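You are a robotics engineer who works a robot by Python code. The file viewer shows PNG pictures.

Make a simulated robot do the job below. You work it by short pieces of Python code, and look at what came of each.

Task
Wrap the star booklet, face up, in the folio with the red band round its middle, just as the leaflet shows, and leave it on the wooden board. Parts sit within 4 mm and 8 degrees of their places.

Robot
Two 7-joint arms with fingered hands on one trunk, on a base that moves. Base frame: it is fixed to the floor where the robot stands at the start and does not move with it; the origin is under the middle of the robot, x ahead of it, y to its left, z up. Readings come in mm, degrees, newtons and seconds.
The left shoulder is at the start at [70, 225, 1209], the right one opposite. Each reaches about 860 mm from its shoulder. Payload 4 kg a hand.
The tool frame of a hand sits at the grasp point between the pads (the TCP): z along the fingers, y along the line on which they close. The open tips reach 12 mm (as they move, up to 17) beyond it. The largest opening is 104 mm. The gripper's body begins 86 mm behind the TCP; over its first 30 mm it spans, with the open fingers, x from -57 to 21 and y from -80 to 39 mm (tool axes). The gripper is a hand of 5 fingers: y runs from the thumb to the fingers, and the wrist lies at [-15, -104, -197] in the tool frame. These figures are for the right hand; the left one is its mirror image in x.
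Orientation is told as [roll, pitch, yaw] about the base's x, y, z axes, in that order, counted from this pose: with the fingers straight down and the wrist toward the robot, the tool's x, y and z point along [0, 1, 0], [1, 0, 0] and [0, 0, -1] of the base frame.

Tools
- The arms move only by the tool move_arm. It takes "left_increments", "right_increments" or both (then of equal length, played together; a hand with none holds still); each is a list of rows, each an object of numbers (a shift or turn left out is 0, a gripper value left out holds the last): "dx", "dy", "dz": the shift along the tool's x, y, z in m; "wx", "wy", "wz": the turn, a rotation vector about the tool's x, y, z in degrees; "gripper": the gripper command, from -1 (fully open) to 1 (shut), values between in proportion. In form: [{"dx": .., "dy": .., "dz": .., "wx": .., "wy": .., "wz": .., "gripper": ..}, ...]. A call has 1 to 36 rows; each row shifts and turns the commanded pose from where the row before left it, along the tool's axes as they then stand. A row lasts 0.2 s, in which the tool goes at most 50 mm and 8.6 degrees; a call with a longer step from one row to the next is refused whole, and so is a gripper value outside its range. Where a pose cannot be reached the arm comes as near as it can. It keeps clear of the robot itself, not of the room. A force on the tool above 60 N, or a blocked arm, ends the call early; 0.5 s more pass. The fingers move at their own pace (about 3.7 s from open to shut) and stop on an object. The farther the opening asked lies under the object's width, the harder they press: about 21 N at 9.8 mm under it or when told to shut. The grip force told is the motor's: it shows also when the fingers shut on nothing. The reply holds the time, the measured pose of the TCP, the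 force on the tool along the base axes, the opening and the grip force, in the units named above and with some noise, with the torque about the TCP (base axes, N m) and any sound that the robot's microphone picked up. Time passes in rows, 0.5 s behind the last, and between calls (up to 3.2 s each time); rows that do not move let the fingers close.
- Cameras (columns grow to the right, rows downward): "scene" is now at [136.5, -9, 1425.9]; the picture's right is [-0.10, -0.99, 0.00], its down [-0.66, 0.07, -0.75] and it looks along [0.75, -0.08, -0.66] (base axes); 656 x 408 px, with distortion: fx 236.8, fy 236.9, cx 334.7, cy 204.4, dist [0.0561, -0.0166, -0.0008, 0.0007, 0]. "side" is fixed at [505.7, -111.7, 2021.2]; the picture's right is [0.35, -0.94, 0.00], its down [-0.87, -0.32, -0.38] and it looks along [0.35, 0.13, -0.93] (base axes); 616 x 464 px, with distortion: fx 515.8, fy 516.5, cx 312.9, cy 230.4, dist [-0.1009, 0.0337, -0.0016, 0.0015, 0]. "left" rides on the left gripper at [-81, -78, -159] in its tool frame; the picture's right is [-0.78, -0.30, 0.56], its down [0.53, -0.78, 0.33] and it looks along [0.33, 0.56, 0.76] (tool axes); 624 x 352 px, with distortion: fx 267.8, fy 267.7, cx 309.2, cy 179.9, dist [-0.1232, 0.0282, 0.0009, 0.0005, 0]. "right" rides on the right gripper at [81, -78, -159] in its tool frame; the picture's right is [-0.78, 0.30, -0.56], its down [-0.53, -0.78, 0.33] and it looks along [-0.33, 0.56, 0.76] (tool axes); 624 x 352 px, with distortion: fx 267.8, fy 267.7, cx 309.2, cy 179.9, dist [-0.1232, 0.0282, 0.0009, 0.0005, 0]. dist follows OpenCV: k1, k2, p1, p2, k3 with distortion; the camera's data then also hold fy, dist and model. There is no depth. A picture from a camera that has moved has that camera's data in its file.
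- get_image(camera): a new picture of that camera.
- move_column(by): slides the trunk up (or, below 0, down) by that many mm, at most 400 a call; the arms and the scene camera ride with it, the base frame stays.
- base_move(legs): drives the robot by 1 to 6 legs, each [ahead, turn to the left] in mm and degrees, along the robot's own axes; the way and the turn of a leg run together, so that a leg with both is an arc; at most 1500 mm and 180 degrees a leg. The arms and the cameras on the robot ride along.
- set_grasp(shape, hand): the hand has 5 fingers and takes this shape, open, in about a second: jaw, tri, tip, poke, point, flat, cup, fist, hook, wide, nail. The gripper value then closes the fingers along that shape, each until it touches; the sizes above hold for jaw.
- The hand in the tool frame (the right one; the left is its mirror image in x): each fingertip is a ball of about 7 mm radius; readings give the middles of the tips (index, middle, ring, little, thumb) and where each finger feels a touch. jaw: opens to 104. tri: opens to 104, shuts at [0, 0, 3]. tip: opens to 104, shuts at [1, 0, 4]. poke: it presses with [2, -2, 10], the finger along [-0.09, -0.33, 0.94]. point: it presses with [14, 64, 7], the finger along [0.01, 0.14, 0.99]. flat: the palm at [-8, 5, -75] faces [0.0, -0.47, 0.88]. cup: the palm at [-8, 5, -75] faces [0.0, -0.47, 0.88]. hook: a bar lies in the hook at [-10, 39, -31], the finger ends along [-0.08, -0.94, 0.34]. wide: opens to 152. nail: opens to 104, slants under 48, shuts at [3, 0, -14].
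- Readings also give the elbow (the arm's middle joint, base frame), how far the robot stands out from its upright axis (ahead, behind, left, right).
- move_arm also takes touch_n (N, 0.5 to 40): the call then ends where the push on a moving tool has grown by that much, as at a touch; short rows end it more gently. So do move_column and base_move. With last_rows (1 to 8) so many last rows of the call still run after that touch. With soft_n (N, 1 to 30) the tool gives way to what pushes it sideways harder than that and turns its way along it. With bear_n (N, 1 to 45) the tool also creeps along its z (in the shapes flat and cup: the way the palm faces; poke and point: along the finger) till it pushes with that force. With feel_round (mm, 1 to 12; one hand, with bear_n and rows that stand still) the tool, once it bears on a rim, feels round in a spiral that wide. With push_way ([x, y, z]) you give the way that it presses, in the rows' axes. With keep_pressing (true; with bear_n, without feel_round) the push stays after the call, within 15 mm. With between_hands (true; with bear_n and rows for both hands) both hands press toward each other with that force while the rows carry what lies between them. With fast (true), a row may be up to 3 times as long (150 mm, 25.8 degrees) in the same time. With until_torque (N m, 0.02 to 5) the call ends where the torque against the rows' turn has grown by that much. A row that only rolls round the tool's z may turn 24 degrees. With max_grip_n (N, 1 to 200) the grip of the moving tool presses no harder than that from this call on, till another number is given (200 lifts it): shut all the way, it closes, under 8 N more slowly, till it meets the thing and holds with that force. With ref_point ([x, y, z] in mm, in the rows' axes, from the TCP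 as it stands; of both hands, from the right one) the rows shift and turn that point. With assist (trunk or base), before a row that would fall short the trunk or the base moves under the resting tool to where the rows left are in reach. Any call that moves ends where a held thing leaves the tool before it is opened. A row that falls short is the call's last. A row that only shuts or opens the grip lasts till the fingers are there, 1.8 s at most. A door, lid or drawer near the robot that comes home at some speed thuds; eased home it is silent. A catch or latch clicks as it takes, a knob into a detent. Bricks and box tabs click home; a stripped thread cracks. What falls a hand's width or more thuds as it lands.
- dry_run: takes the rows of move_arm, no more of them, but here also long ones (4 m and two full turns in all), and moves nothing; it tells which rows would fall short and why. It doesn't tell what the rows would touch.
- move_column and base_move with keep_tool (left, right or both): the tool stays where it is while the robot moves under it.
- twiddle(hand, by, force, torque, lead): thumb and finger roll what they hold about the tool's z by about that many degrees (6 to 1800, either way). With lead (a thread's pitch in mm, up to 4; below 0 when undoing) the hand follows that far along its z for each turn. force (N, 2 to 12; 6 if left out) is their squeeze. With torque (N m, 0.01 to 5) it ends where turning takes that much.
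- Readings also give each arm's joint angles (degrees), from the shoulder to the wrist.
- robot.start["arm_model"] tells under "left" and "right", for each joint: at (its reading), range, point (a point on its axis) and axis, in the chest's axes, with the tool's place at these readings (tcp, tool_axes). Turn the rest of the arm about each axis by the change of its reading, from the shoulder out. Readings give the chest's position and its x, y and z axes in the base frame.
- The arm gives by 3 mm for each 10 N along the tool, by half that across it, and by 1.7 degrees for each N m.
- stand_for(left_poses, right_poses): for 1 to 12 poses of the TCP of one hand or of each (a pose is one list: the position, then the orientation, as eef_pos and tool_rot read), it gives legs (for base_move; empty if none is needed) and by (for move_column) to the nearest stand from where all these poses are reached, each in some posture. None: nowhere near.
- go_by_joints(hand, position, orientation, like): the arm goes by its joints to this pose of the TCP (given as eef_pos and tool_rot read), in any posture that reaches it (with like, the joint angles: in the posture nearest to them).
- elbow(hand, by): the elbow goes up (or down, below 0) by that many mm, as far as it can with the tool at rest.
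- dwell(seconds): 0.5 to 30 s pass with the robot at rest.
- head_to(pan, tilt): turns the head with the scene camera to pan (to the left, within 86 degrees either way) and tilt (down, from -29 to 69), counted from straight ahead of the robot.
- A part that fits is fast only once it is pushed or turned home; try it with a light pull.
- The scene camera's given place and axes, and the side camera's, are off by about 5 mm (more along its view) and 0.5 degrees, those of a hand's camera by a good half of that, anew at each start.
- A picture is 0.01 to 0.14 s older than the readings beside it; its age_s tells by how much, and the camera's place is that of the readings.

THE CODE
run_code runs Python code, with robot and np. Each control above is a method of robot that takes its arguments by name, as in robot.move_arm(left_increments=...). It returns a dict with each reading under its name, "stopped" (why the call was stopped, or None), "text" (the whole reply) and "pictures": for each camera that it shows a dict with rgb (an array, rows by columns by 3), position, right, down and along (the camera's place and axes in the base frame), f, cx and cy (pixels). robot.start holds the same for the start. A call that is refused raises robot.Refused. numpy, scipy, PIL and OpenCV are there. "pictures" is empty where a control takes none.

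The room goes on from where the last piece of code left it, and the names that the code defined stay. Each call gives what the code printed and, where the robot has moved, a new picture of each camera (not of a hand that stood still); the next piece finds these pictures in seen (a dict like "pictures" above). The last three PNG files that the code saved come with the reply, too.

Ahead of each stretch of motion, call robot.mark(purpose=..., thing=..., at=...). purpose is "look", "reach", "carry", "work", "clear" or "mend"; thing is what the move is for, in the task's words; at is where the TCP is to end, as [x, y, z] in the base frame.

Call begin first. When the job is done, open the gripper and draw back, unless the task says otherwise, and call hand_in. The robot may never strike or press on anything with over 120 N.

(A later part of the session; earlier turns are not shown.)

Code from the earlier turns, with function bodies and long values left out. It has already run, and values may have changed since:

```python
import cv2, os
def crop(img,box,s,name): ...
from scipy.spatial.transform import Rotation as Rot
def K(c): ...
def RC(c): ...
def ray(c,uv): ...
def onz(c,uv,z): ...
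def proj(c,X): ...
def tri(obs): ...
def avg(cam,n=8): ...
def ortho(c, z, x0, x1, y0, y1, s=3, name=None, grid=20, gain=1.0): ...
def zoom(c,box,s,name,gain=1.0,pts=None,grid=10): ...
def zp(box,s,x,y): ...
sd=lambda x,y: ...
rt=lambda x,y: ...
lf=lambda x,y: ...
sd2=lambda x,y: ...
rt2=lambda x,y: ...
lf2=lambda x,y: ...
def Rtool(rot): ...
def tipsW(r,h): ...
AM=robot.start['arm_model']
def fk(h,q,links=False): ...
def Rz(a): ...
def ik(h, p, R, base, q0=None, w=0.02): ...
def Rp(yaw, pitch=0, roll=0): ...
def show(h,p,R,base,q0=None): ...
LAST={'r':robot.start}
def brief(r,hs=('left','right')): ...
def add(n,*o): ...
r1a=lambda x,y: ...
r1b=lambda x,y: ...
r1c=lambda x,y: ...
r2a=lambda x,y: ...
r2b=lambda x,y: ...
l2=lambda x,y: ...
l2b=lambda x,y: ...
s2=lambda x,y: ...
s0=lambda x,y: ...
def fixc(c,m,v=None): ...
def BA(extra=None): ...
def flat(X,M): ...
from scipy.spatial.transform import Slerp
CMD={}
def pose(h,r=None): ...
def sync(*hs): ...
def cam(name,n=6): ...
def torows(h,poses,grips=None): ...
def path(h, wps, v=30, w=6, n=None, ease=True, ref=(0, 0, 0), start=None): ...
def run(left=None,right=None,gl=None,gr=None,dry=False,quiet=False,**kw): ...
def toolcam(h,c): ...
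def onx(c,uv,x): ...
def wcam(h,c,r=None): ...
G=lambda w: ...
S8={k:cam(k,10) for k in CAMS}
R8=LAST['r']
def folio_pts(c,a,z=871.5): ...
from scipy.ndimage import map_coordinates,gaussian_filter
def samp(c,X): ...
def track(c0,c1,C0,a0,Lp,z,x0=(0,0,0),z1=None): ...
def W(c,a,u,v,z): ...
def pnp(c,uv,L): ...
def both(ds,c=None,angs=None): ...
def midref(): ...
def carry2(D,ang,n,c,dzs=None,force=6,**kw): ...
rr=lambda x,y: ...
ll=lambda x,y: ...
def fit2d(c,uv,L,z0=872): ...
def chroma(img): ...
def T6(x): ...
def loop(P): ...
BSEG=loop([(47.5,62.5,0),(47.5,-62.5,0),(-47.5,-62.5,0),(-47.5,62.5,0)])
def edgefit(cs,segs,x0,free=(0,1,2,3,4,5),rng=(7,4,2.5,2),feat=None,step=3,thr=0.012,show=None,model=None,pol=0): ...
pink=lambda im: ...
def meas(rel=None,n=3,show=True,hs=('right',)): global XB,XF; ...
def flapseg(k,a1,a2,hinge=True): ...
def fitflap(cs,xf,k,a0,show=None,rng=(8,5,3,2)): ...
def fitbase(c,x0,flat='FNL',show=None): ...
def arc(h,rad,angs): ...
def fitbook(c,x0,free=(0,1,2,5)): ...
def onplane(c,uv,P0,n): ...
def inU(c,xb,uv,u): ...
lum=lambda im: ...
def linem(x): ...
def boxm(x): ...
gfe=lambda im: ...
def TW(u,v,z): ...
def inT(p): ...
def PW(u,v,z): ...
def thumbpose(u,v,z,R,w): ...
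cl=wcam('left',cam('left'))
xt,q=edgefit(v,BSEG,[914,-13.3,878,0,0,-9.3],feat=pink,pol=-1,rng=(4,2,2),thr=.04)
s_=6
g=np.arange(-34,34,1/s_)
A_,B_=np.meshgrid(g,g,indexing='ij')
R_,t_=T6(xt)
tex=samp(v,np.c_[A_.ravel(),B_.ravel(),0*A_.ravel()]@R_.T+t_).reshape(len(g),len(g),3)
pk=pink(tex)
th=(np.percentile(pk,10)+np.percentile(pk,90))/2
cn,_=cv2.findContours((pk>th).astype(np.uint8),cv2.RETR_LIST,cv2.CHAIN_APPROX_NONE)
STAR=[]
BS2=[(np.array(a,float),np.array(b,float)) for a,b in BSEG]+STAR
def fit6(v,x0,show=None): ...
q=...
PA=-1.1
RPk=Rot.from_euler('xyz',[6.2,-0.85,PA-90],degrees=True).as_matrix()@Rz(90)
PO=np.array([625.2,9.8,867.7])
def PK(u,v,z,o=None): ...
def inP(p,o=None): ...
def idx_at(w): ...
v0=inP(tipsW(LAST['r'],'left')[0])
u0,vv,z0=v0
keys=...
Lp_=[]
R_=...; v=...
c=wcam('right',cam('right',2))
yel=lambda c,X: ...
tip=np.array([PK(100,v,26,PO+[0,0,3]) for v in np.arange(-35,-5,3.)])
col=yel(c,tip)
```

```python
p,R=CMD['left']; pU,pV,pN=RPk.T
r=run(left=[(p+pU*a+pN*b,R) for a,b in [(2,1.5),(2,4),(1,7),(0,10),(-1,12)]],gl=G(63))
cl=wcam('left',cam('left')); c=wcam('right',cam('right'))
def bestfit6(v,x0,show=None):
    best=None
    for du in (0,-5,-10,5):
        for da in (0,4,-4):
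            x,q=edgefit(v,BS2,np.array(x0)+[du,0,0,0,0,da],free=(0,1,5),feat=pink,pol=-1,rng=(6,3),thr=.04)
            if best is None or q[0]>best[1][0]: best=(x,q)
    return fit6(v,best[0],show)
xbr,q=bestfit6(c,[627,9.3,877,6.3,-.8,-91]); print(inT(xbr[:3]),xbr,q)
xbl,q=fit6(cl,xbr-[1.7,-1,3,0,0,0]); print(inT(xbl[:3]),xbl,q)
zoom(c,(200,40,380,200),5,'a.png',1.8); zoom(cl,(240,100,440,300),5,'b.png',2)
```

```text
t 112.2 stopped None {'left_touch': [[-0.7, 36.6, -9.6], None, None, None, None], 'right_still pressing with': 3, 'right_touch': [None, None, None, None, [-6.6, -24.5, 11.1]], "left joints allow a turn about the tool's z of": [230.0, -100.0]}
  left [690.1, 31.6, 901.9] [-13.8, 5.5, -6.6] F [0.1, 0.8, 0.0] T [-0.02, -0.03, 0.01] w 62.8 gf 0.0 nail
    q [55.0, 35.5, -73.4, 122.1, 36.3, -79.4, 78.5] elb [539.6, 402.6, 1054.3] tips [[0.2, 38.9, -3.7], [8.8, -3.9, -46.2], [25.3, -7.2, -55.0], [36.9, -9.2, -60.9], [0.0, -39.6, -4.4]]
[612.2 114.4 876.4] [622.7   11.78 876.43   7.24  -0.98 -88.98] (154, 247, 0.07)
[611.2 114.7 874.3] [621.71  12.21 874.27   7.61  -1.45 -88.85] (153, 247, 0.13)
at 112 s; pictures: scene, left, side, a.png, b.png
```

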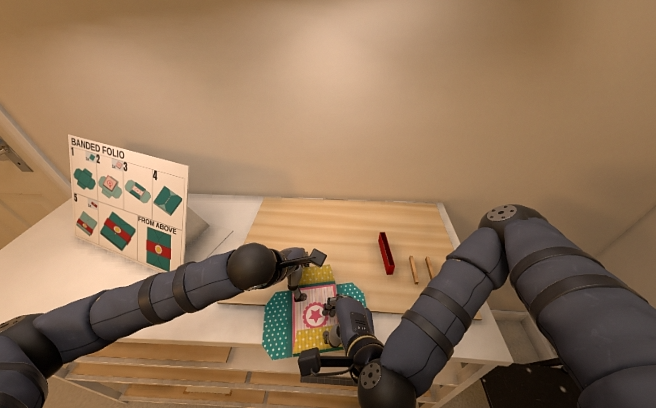

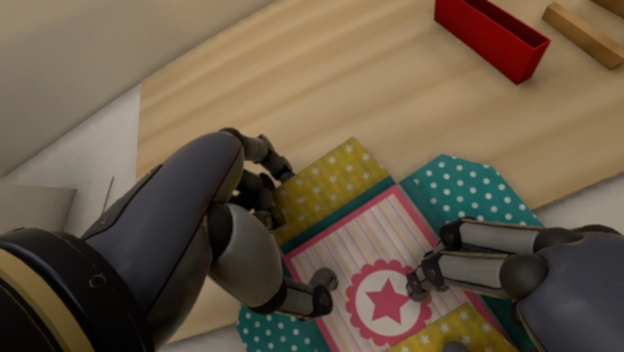

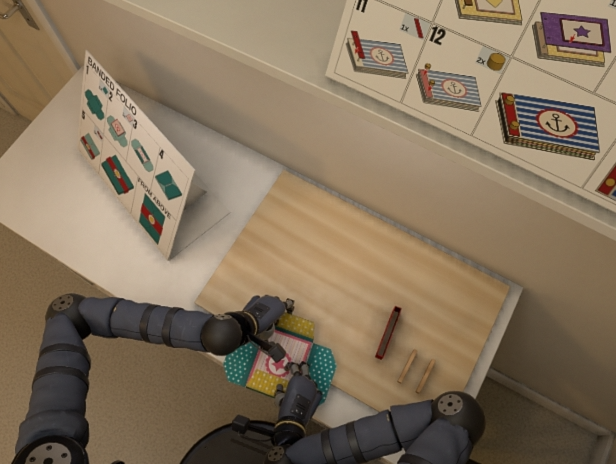

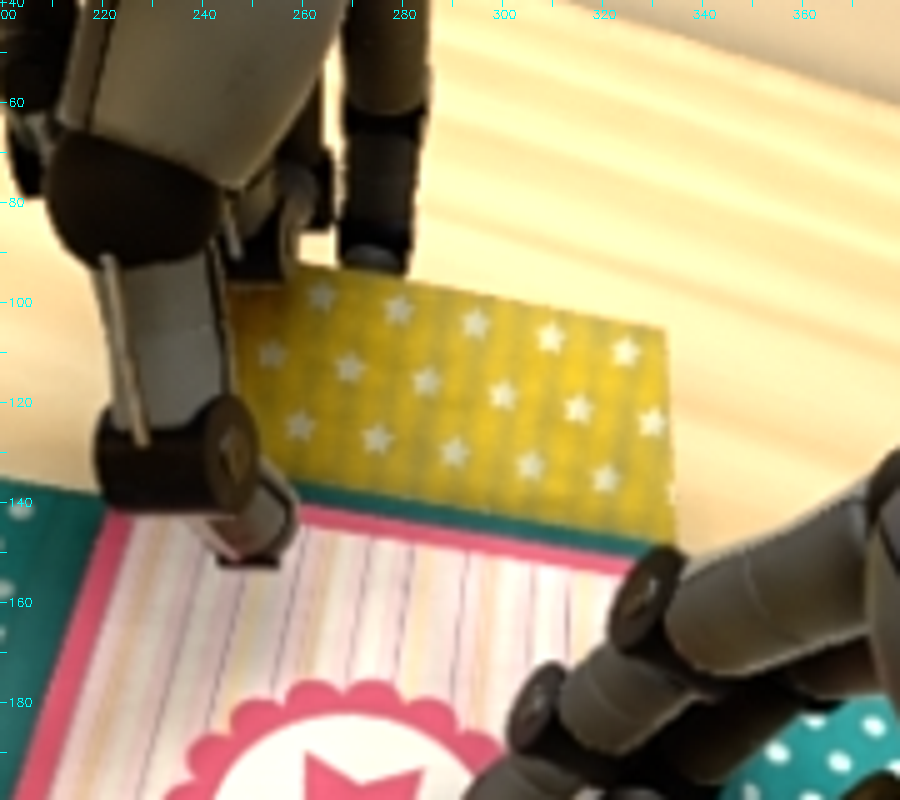

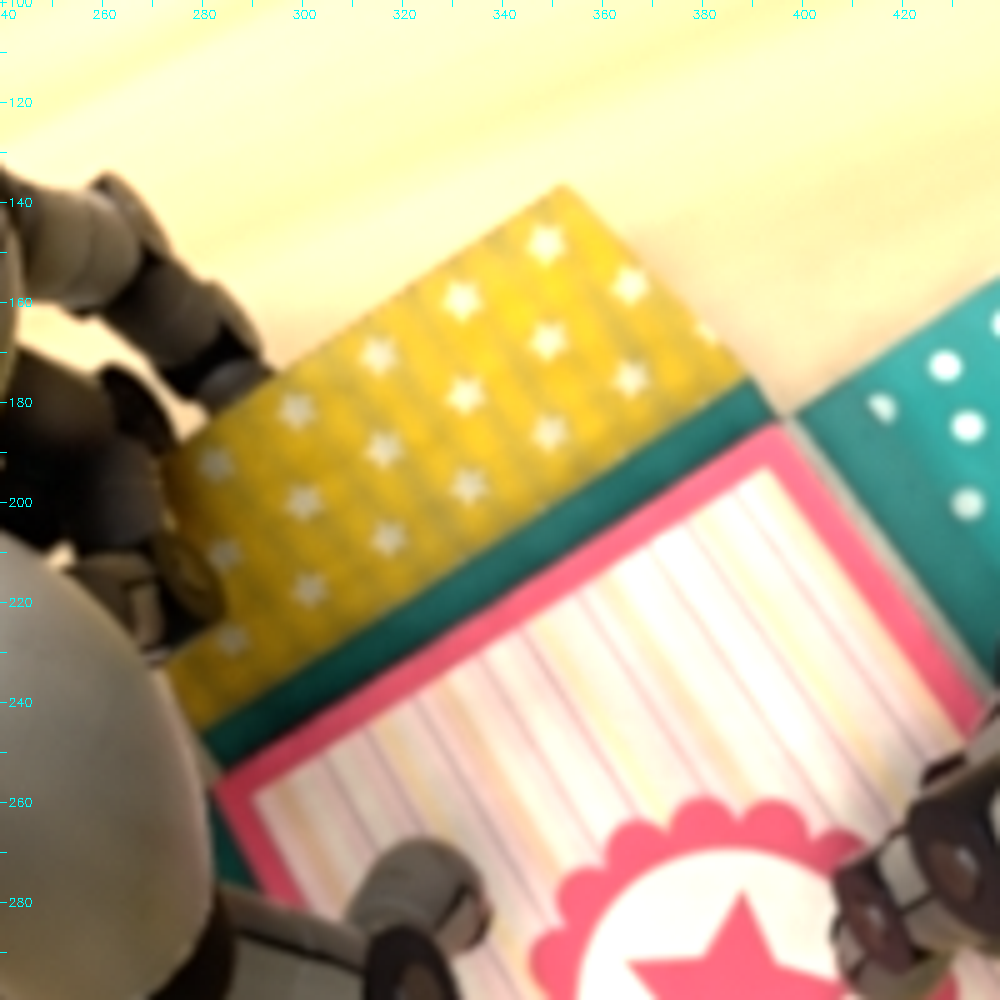

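```python
sync('left')
PA=1.1; RPk=Rot.from_euler('xyz',[7.0,-1.1,PA-90],degrees=True).as_matrix()@Rz(90); PO=np.array([621.3,12.0,867.6]); pU,pV,pN=RPk.T
u0,vv,z0=inP(tipsW(LAST['r'],'left')[0]); print(u0,vv,z0)
keys=[(101.5,vv+1.5,27,-11,-15),(93.6,vv+3.5,32.5,-10,-18),(82.5,vv+6,36.5,-8,-22),(70.5,vv+8,38,-7,-26),(59,vv+10,36,-6,-30),(50,31,31,-4,-34),(43.5,32,26,-2,-36),(40,32,22.5,0,-37),(39,32,20.5,0,-37)]
Lp_=[]
for i,(u,v,z,pt,rl) in enumerate(keys):
    R_=RPk@Rp(-5,pt,rl); Lp_.append((PK(u,v,z)-R_@[0,38.9,-3.7],R_))
print([round(np.linalg.norm(p+R_@[-85,-82,-167]-c['position'])) for p,R_ in Lp_])
r=run(left=Lp_); print(inP(tipsW(r,'left')[[0,4]]))
r=run(left=[CMD['left']]*5,bear_n=4,push_way=[float(x) for x in CMD['left'][1].T@-pN],keep_pressing=True); sync('left'); print(inP(tipsW(r,'left')[[0,4]]))
cl=wcam('left',cam('left')); c=wcam('right',cam('right'))
zoom(c,(90,80,400,330),4,'a.png',1.8); zoom(cl,(220,60,560,320),4,'b.png',2)
```

```text
111.4 13.5 20.9
[121, 112, 99, 91, 85, 85, 82, 78, 77]
t 114.5 stopped None {'left_touch': [[4.9, 37.3, 4.7], None, None, None, None], 'right_still pressing with': 3, 'right_touch': [None, None, None, None, [-5.2, -27.4, 11.6]], "left joints allow a turn about the tool's z of": [320.0, -100.0]}
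  left [617.6, 46.0, 885.8] [-37.6, -7.3, -3.8] F [0.4, 1.0, 1.3] T [0.0, -0.03, 0.02] w 62.0 gf 0.1 nail
    q [27.0, 53.9, -69.1, 136.0, 2.9, -47.8, 97.0] elb [407.0, 482.1, 1024.7] tips [[0.3, 37.4, -2.0], [8.8, -3.9, -46.2], [25.3, -7.2, -55.0], [36.9, -9.2, -60.9], [0.0, -39.6, -4.4]]
[[ 36.7  31.9  20.6]
 [-40.   39.8  22.4]]
t 116.0 stopped None {'left_mean force': [0.12, 0.28, 1.26], 'left_still pressing with': 4, 'left_touch': [[6.7, 37.8, 4.0], None, None, None, None], 'right_mean force': [-1.33, 0.16, 2.85], 'right_still pressing with': 3, 'right_touch': [None, None, None, None, [-6.3, -26.1, 11.9]], "left joints allow a turn about the tool's z of": [320.0, -100.0]}
  left [616.8, 46.3, 881.9] [-37.6, -7.3, -3.8] F [-0.9, -0.2, 1.5] T [0.0, -0.02, 0.02] w 62.0 gf 0.1 nail
    q [26.6, 53.8, -69.1, 135.4, 2.5, -47.3, 97.0] elb [409.1, 479.3, 1027.7] tips [[0.3, 37.4, -2.0], [8.8, -3.9, -46.2], [25.3, -7.2, -55.0], [36.9, -9.2, -60.9], [0.0, -39.6, -4.4]]
[[ 35.4  32.3  16.9]
 [-41.2  40.2  18.7]]
at 116 s; pictures: scene, left, side, a.png, b.png
```

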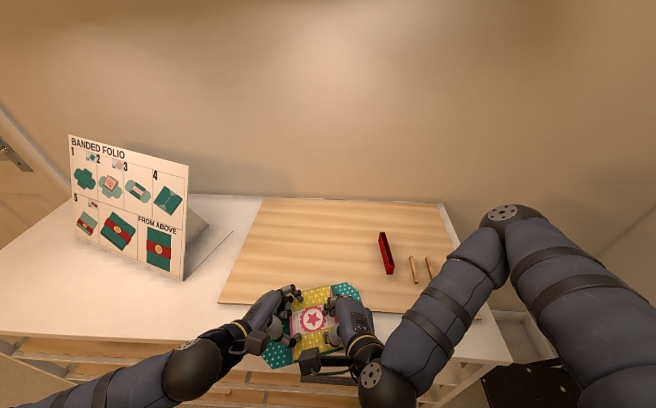

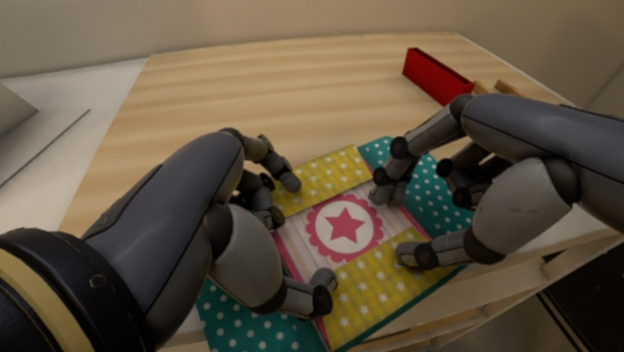

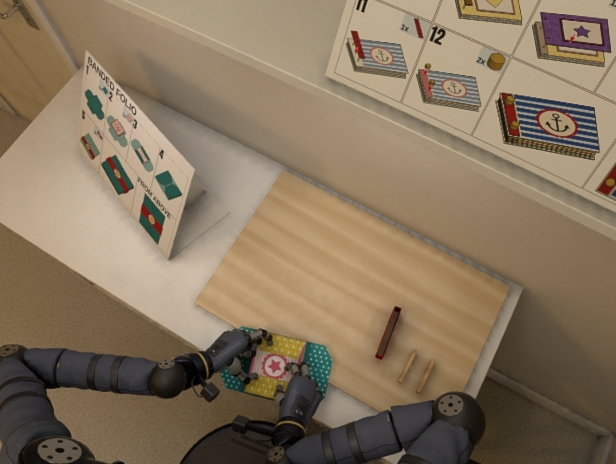

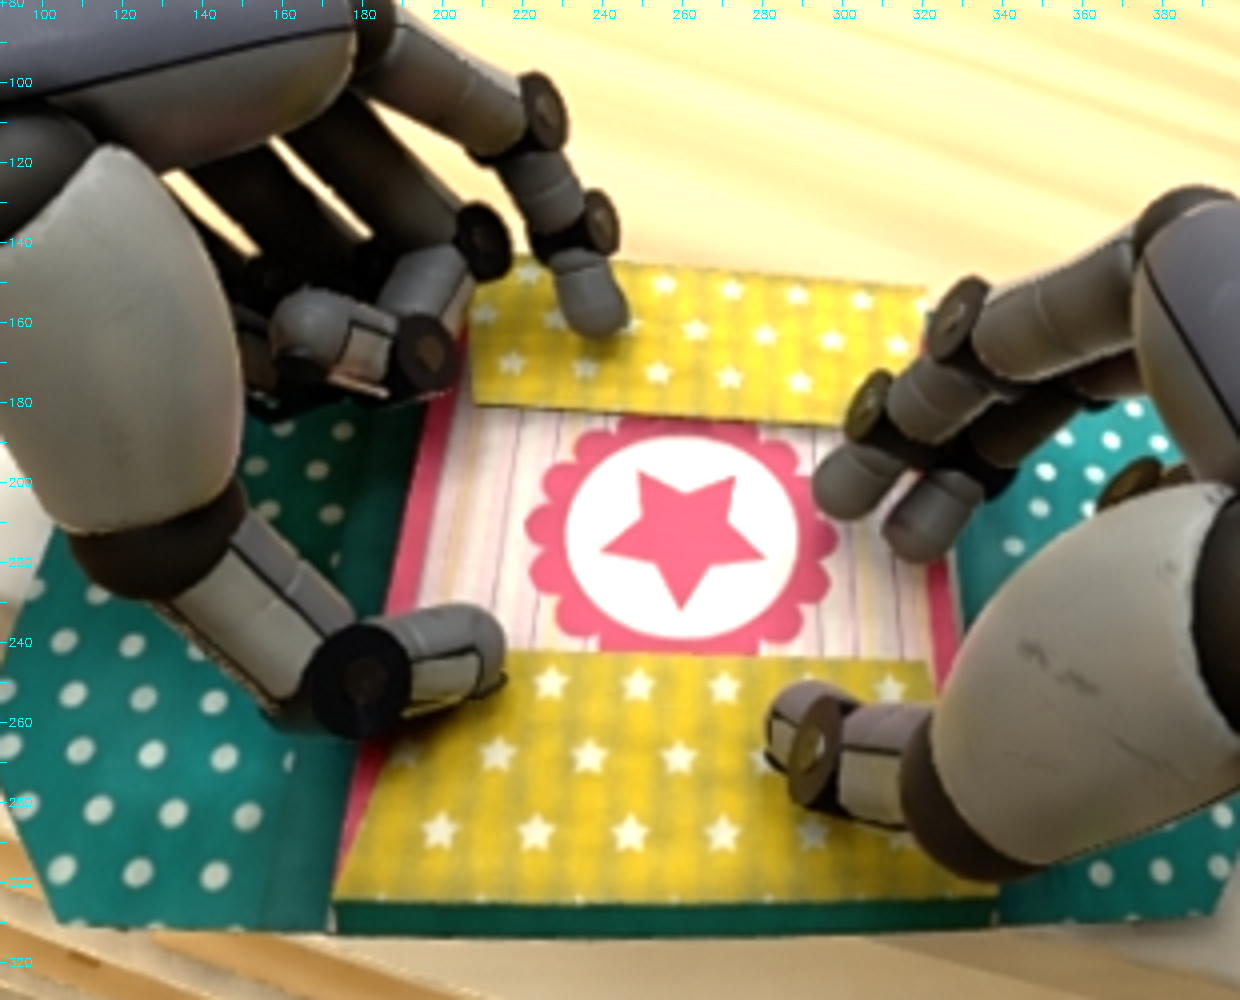

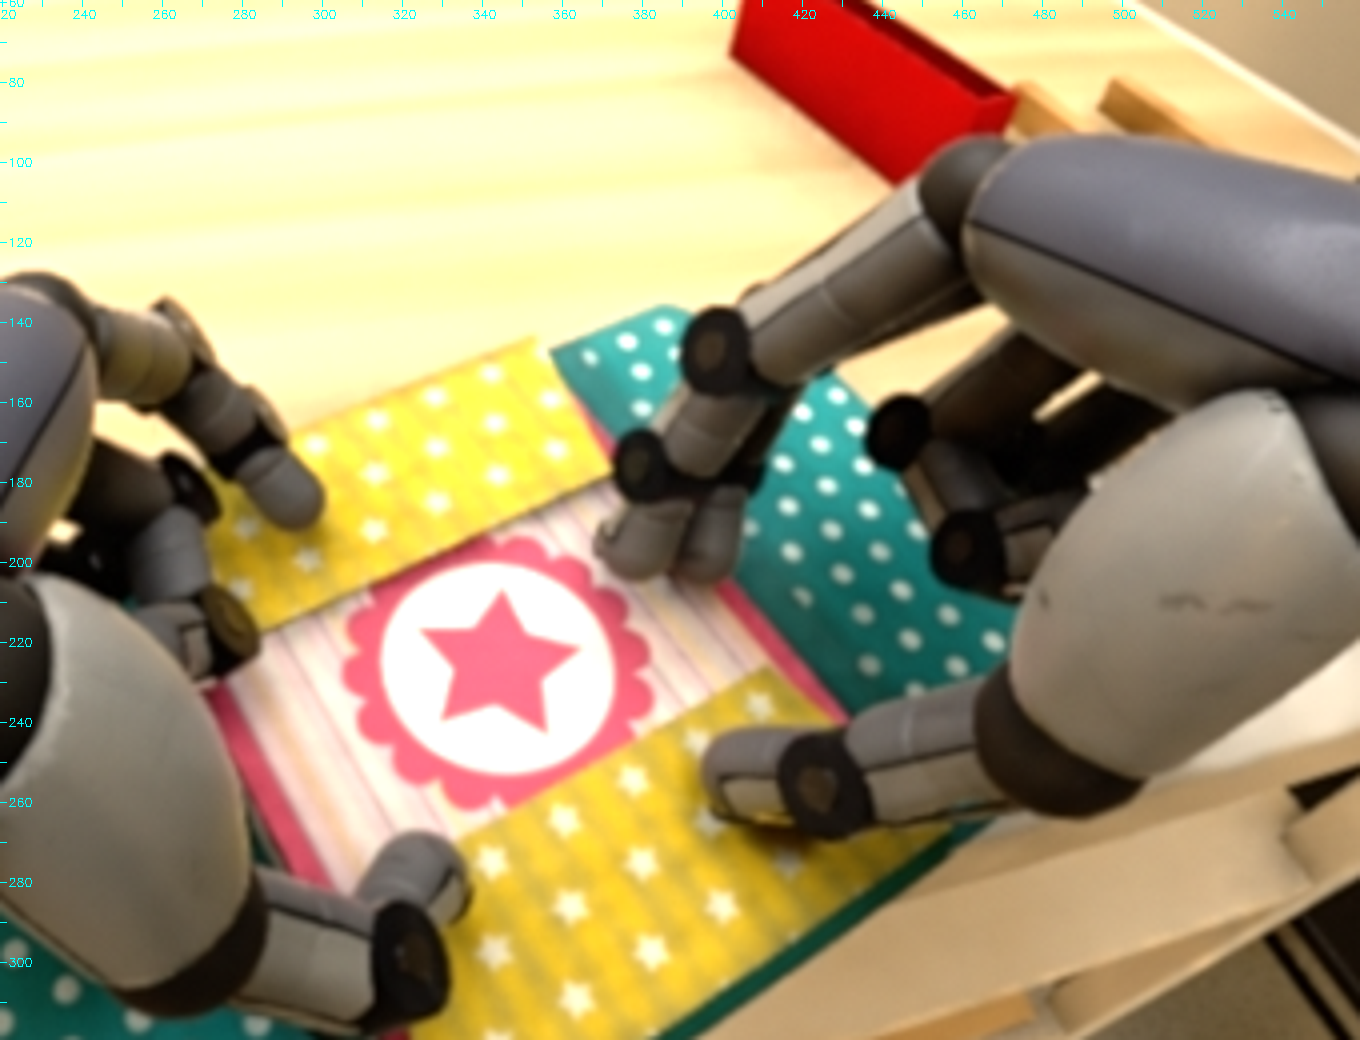

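```python
def bestfit6(v,x0,show=None,dxs=(0,-5,-10,5),dys=(0,5,-5),das=(0,4,-4)):
    best=None
    for du in dxs:
      for dv in dys:
        for da in das:
            x,q=edgefit(v,BS2,np.array(x0)+[du,dv,0,0,0,da],free=(0,1,5),feat=pink,pol=-1,rng=(6,3),thr=.04)
            if best is None or q[0]>best[1][0]: best=(x,q)
    return fit6(v,best[0],show)
xbr,q=bestfit6(c,[617,16,875.5,7,-1.5,-84],'a.png',dxs=(0,-5,5)); print(inT(xbr[:3]),xbr,q)
xbl,q=fit6(cl,xbr-[1.7,-1,3,0,0,0],'b.png'); print(inT(xbl[:3]),xbl,q)
def setP(xb):
    global PA,RPk,PO,pU,pV,pN
    PA=xb[5]+90; RPk=T6(xb)[0]@Rz(90); pU,pV,pN=RPk.T; PO=xb[:3]-6*pN
setP(xbl); print(inP(tipsW(LAST['r'],'left')[[0,4]])); setP(xbr); print(inP(tipsW(LAST['r'],'right')[[0,1,4]]))
```

```text
[603.9 119.  875.5] [615.23  17.73 875.49   6.24  -1.69 -82.87] (124, 247, 0.11)
[602.1 119.5 872.4] [613.54  18.53 872.43   6.21  -1.84 -82.71] (112, 247, 0.15)
[[ 44.8  20.9  17.5]
 [-30.5  37.1  18.5]]
[[ -0.4 -28.3  22.5]
 [ -3.2 -44.   15.1]
 [-42.  -20.8  14.9]]
at 116 s; pictures: a.png, b.png
```

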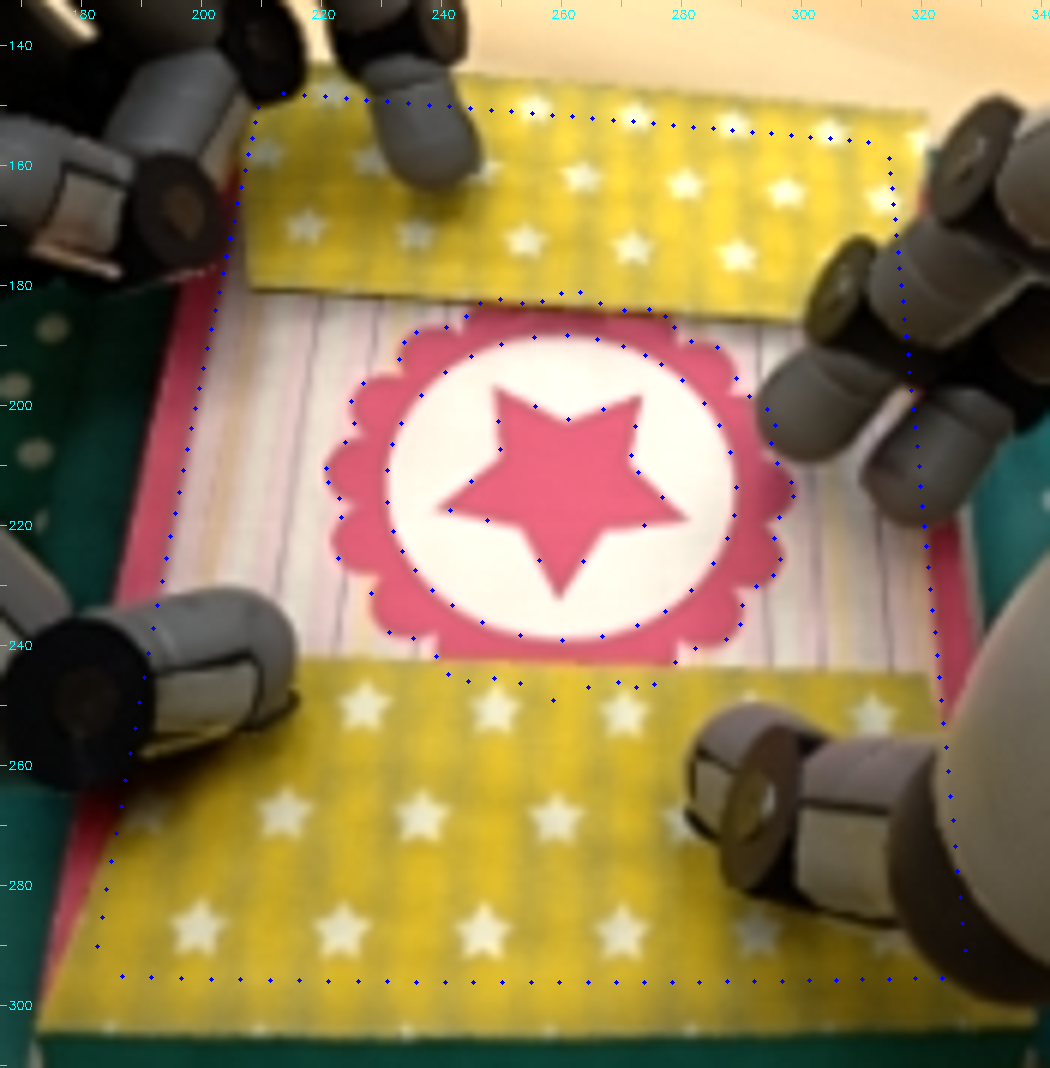

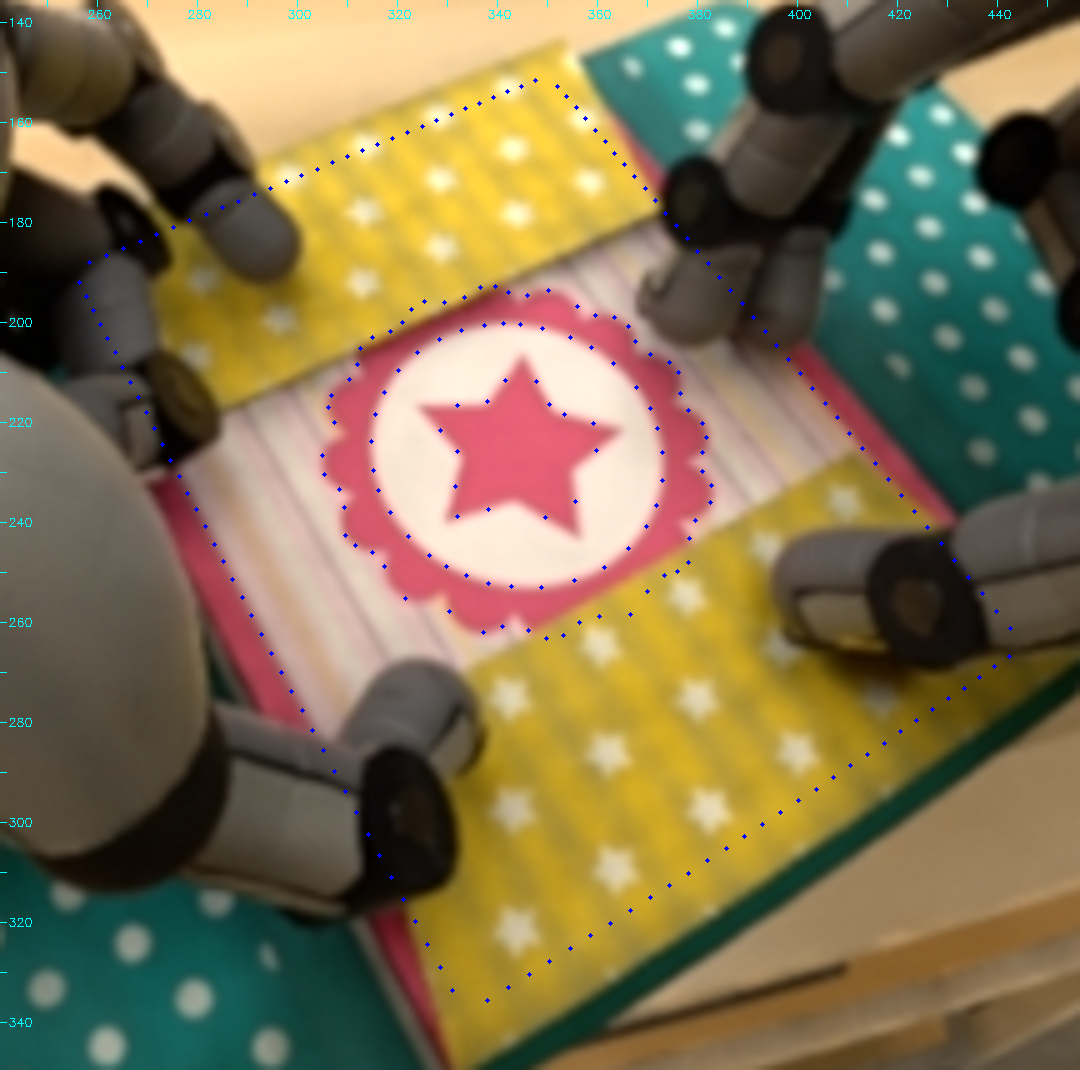

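```python
import inspect
from PIL import Image
cs=cam('scene',3); cl=wcam('left',cam('left',3)); cr=wcam('right',cam('right',3))
Image.fromarray(np.clip(cs['rgb'],0,255).astype(np.uint8)).resize((1312,816),Image.LANCZOS).save('s.png')
Image.fromarray(np.clip(cl['rgb'],0,255).astype(np.uint8)).resize((1248,704),Image.LANCZOS).save('l.png')
Image.fromarray(np.clip(cr['rgb'],0,255).astype(np.uint8)).resize((1248,704),Image.LANCZOS).save('r.png')
```

```text
at 116 s; pictures: s.png, l.png, r.png
```

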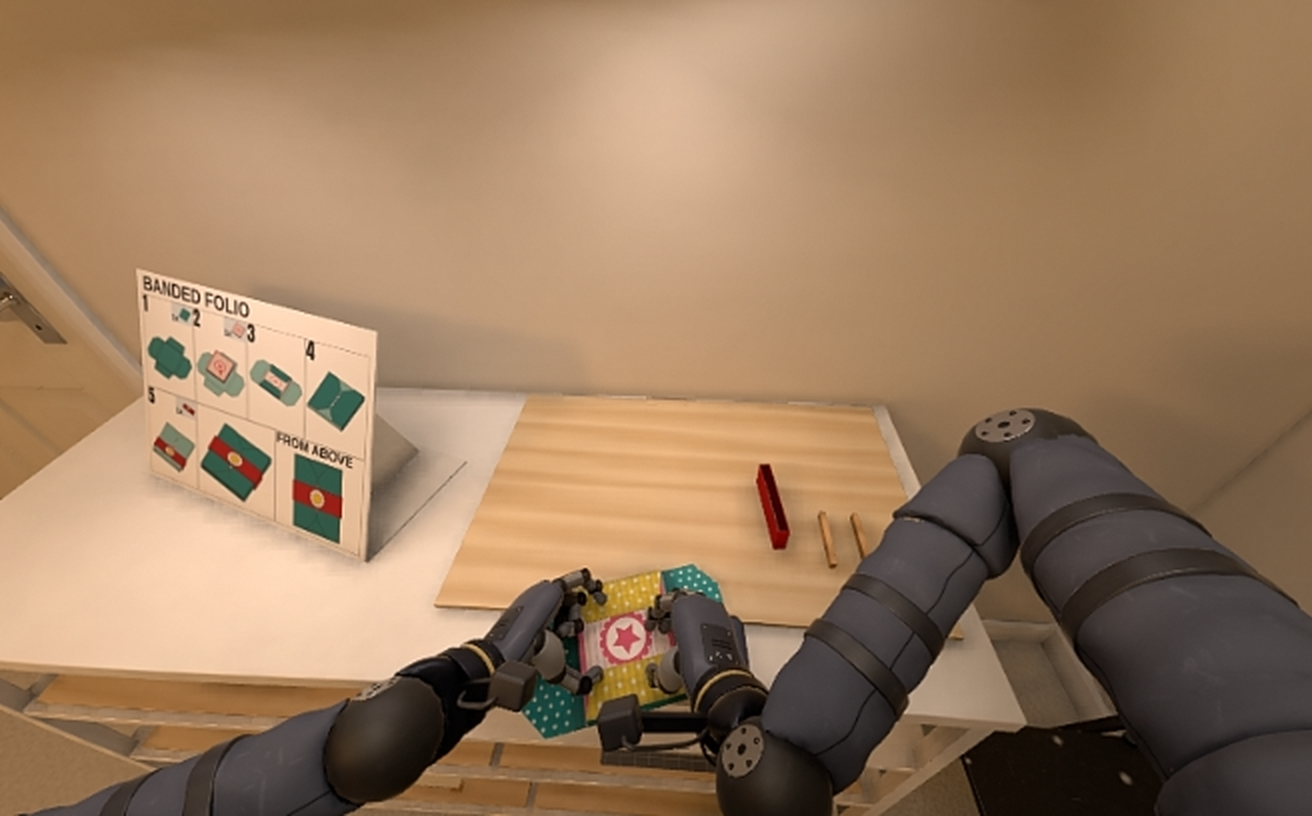

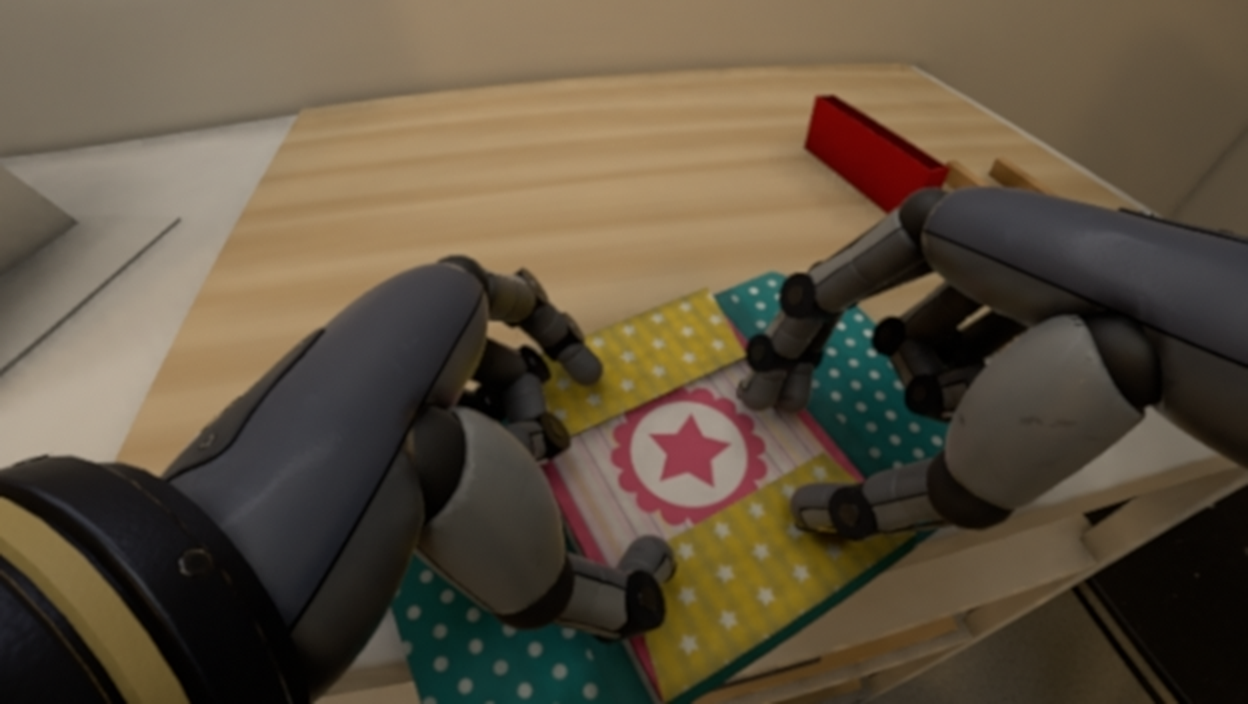

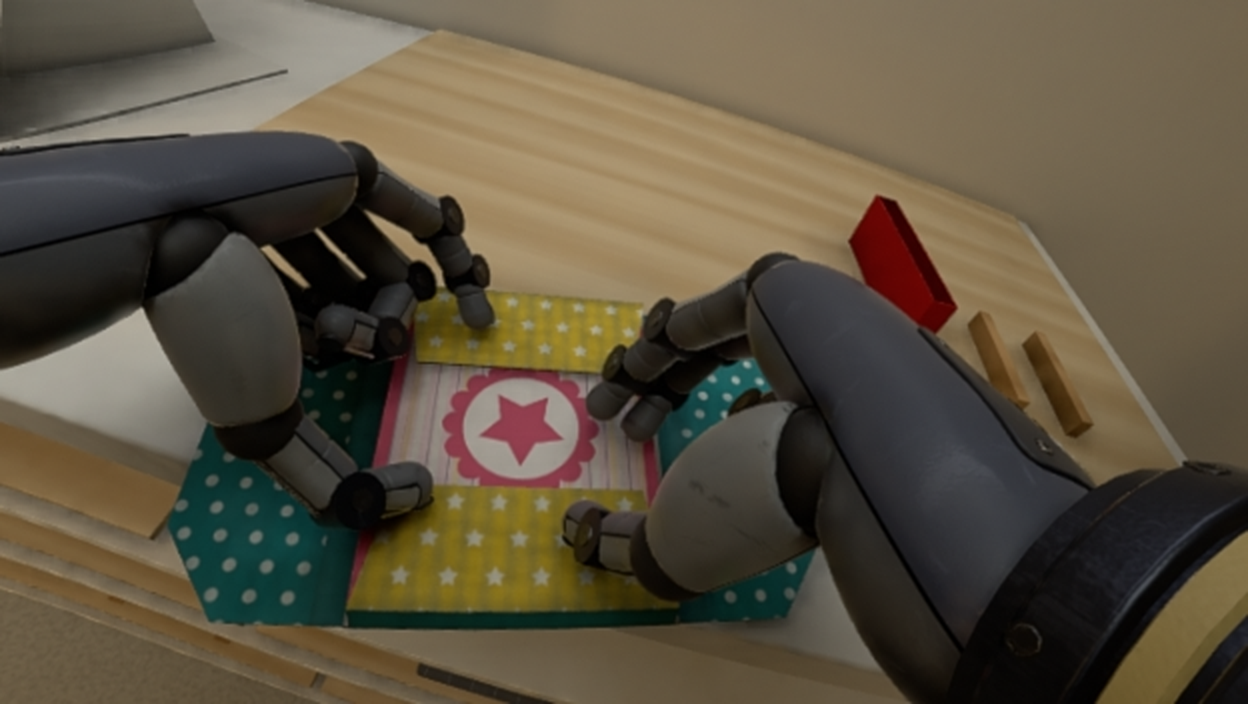

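```python
r=robot.get_image(camera='side')
print([k for k in r.keys()])
r=LAST['r']
for h in ('left','right'):
    print(h,r[h+'_eef_pos'],r[h+'_tool_rot'],r[h+'_grip_width'],r[h+'_fingertips'],r[h+'_ft_force'])
    print(inP(tipsW(r,h)))
    p,R=pose(h); print('cmd',CMD[h][0].round(1),'cam',inP(p+R@np.array([81*(1 if h=='right' else -1),-78,-159])))
    print((RPk.T@R).round(3))
print(r['text'])
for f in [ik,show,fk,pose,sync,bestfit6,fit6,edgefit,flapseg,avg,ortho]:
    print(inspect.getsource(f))
```

```text
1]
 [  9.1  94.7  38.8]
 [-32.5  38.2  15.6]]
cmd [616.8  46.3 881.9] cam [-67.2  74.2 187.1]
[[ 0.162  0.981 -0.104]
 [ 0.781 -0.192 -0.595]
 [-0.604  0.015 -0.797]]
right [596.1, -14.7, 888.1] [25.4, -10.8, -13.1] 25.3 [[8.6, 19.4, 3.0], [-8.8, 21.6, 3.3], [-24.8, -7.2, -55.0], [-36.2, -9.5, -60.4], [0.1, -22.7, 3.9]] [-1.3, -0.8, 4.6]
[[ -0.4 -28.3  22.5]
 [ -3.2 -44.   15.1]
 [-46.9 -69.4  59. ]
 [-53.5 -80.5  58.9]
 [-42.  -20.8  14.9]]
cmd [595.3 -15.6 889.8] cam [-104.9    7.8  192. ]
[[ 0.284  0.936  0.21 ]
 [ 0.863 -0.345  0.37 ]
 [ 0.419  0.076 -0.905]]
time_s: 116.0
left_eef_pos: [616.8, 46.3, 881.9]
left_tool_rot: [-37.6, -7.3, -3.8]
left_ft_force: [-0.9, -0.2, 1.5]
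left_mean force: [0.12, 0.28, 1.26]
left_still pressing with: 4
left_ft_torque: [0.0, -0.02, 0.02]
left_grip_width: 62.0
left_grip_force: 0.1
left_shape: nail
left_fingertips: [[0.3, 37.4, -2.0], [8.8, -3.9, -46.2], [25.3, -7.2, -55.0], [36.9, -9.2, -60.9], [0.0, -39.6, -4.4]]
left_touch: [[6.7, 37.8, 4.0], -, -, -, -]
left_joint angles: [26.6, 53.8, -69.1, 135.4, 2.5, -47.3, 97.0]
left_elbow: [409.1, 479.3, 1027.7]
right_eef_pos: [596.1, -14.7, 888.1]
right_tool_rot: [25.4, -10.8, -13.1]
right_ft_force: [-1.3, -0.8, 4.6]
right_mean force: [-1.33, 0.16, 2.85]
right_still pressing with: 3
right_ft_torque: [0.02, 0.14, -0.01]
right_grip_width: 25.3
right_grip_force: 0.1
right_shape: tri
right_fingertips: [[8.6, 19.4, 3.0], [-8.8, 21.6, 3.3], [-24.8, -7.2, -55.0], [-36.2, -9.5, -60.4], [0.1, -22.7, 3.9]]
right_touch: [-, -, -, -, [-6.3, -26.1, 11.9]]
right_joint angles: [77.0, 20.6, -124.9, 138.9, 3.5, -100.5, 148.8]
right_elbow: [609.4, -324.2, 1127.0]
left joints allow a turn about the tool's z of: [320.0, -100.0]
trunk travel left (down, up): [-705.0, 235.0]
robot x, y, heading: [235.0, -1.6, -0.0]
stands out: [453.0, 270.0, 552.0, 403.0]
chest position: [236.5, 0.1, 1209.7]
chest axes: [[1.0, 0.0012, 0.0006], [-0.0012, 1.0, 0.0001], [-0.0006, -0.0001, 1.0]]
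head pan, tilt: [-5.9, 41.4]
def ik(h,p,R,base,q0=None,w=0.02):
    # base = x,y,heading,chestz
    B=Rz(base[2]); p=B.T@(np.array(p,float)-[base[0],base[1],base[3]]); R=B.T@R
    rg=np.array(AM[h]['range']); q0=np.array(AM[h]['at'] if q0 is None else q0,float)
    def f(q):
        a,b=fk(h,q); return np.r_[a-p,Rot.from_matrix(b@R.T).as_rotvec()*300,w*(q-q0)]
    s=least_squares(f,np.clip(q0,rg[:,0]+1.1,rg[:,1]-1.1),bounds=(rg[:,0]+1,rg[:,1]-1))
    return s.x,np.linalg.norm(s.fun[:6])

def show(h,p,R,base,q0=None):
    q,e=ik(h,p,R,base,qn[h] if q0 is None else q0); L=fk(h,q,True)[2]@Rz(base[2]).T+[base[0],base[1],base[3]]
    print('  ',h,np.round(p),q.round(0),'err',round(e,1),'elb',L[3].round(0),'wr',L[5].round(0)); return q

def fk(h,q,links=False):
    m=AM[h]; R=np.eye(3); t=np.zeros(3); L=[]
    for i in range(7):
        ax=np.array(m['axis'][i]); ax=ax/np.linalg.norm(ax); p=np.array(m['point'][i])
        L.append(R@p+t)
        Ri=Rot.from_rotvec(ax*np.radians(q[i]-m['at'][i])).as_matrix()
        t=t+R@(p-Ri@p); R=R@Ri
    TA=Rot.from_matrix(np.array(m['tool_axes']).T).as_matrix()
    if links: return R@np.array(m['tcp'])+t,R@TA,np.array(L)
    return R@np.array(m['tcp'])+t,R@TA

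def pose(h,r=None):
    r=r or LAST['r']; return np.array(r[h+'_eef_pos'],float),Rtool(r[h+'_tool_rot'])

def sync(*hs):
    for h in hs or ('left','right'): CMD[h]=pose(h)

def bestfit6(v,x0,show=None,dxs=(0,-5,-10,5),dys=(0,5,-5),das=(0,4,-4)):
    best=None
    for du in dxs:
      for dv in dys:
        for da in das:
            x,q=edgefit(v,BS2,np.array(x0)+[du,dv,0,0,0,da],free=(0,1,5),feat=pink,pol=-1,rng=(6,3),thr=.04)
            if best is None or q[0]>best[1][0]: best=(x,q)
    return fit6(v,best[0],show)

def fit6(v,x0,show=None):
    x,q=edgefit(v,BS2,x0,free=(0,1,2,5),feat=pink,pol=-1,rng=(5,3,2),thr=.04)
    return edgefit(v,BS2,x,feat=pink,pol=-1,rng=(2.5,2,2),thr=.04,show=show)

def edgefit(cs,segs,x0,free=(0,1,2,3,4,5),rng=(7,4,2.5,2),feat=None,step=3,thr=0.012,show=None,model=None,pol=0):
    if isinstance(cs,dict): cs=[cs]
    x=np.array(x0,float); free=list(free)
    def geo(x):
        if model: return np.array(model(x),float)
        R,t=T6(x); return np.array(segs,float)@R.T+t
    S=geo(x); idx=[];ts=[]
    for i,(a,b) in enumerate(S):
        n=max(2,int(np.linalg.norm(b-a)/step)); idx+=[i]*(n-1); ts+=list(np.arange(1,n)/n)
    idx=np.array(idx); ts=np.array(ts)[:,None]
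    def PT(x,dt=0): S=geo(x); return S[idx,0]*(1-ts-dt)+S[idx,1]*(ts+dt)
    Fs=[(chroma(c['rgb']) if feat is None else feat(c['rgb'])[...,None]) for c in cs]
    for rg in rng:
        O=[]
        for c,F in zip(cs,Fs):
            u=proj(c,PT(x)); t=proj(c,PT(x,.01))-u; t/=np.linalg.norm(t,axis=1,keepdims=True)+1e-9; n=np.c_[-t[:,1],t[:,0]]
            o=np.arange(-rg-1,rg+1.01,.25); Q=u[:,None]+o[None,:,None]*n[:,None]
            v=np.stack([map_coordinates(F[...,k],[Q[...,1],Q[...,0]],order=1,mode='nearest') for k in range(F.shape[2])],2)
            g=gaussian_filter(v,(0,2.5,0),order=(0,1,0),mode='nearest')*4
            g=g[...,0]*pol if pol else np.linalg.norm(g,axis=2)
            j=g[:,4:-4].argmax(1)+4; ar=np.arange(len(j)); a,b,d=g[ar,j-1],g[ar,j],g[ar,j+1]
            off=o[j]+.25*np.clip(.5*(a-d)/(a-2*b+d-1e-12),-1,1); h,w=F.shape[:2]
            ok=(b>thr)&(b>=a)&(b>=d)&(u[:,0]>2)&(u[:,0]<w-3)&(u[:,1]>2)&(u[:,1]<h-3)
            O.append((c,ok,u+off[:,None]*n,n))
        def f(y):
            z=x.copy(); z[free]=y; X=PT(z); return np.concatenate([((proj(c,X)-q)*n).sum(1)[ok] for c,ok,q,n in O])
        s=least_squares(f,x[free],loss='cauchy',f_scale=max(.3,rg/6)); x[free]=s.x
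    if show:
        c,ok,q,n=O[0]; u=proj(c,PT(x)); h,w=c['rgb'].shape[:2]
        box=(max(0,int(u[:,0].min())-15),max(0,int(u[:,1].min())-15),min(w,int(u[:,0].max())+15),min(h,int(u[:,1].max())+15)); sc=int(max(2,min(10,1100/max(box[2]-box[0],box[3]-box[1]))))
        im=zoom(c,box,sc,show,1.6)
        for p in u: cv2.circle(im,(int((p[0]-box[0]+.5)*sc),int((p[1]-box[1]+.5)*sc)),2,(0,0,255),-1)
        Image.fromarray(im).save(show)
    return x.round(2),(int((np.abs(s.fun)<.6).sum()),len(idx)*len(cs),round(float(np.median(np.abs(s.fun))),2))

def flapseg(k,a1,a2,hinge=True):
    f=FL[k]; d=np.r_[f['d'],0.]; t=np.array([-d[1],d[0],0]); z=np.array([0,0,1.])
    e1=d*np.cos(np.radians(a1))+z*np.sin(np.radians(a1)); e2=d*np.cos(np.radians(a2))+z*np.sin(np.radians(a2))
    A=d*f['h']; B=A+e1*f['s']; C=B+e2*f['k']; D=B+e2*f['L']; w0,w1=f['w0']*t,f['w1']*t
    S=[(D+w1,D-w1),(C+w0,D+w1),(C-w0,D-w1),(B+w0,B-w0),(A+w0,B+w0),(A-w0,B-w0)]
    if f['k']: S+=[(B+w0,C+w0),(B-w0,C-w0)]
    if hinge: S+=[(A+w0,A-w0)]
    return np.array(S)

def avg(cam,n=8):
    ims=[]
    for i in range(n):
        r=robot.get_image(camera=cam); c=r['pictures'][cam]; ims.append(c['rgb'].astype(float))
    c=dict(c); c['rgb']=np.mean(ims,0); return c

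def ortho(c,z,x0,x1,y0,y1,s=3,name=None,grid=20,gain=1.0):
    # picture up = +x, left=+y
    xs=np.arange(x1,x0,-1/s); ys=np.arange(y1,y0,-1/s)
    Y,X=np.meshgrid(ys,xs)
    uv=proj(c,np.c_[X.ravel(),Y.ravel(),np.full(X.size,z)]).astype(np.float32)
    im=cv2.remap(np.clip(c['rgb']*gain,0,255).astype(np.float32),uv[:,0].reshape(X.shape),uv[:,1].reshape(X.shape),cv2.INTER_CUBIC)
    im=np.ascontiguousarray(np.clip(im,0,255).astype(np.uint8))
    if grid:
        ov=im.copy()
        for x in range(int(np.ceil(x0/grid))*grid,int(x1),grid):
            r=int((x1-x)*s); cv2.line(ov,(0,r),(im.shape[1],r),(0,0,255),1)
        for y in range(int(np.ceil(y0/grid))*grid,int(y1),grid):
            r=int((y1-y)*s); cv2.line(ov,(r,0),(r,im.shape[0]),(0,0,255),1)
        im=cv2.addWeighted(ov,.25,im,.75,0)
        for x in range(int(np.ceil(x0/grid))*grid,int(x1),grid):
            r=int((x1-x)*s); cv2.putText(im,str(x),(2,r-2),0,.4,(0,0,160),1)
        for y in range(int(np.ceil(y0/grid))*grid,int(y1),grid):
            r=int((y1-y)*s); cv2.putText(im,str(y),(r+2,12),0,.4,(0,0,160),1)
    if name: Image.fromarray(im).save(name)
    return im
at 116 s; pictures: none, as the robot has not moved
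```

```python
sync()
def RP(yaw=0,pitch=0,roll=0): return RPk@Rp(yaw,pitch,roll)
def camP(h,p,R): return p+R@np.array([81*(1 if h=='right' else -1),-78,-159.])
def sm(t): return t*t*(3-2*t)
r=LAST['r']; th=tipsW(r,'right')[4]; p0,R0=CMD['right']
n=10; R1=RP(0,7,22); S=Slerp([0,1],Rot.from_matrix([R0,R1]))
Lr=[];gr=[]
for i in range(1,n+1):
    t=i/n; w=27+(64-27)*np.clip((i-1)/(n-2),0,1); R=S(sm(min(1,t*1.15))).as_matrix()
    tp=np.array([0,-(w/2+8.5),3.7]); Lr.append((th+pN*2.5*min(1,i/2)-R@tp,R)); gr.append(G(w))
print(inP(Lr[-1][0]+Lr[-1][1]@[-10,40,4]),inP(camP('right',*Lr[-1])))
run(right=Lr,gr=gr,dry=True)
base=(236.5,0,0,1209.7); qn={h:np.array(r[h+'_joint angles']) for h in('left','right')}
show('right',*Lr[-1],base)
print(AM['right']['range'],AM['left']['range'])
```

```text
[ 38.  -33.6  22.5] [-99.   -4.5 193.3]
every row is in reach
right fingertips at the last pose, as now bent (base frame): [[633.0, 6.0, 898.0], [637.0, -11.0, 892.0], [602.0, -50.0, 935.0], [601.0, -62.0, 936.0], [593.0, -6.0, 886.0]]
   right [614.  -6. 895.] [  87.   24. -130.  138.    2.  -81.  139.] err 0.0 elb [ 612. -347. 1184.] wr [ 480. -101. 1047.]
[[-66.0, 170.0], [-23.0, 147.0], [-147.0, 147.0], [2.0, 144.0], [-164.0, 164.0], [-115.0, 115.0], [-172.0, 172.0]] [[-66.0, 170.0], [-23.0, 147.0], [-147.0, 147.0], [2.0, 144.0], [-164.0, 164.0], [-115.0, 115.0], [-172.0, 172.0]]
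at 116 s; pictures: scene, side
```

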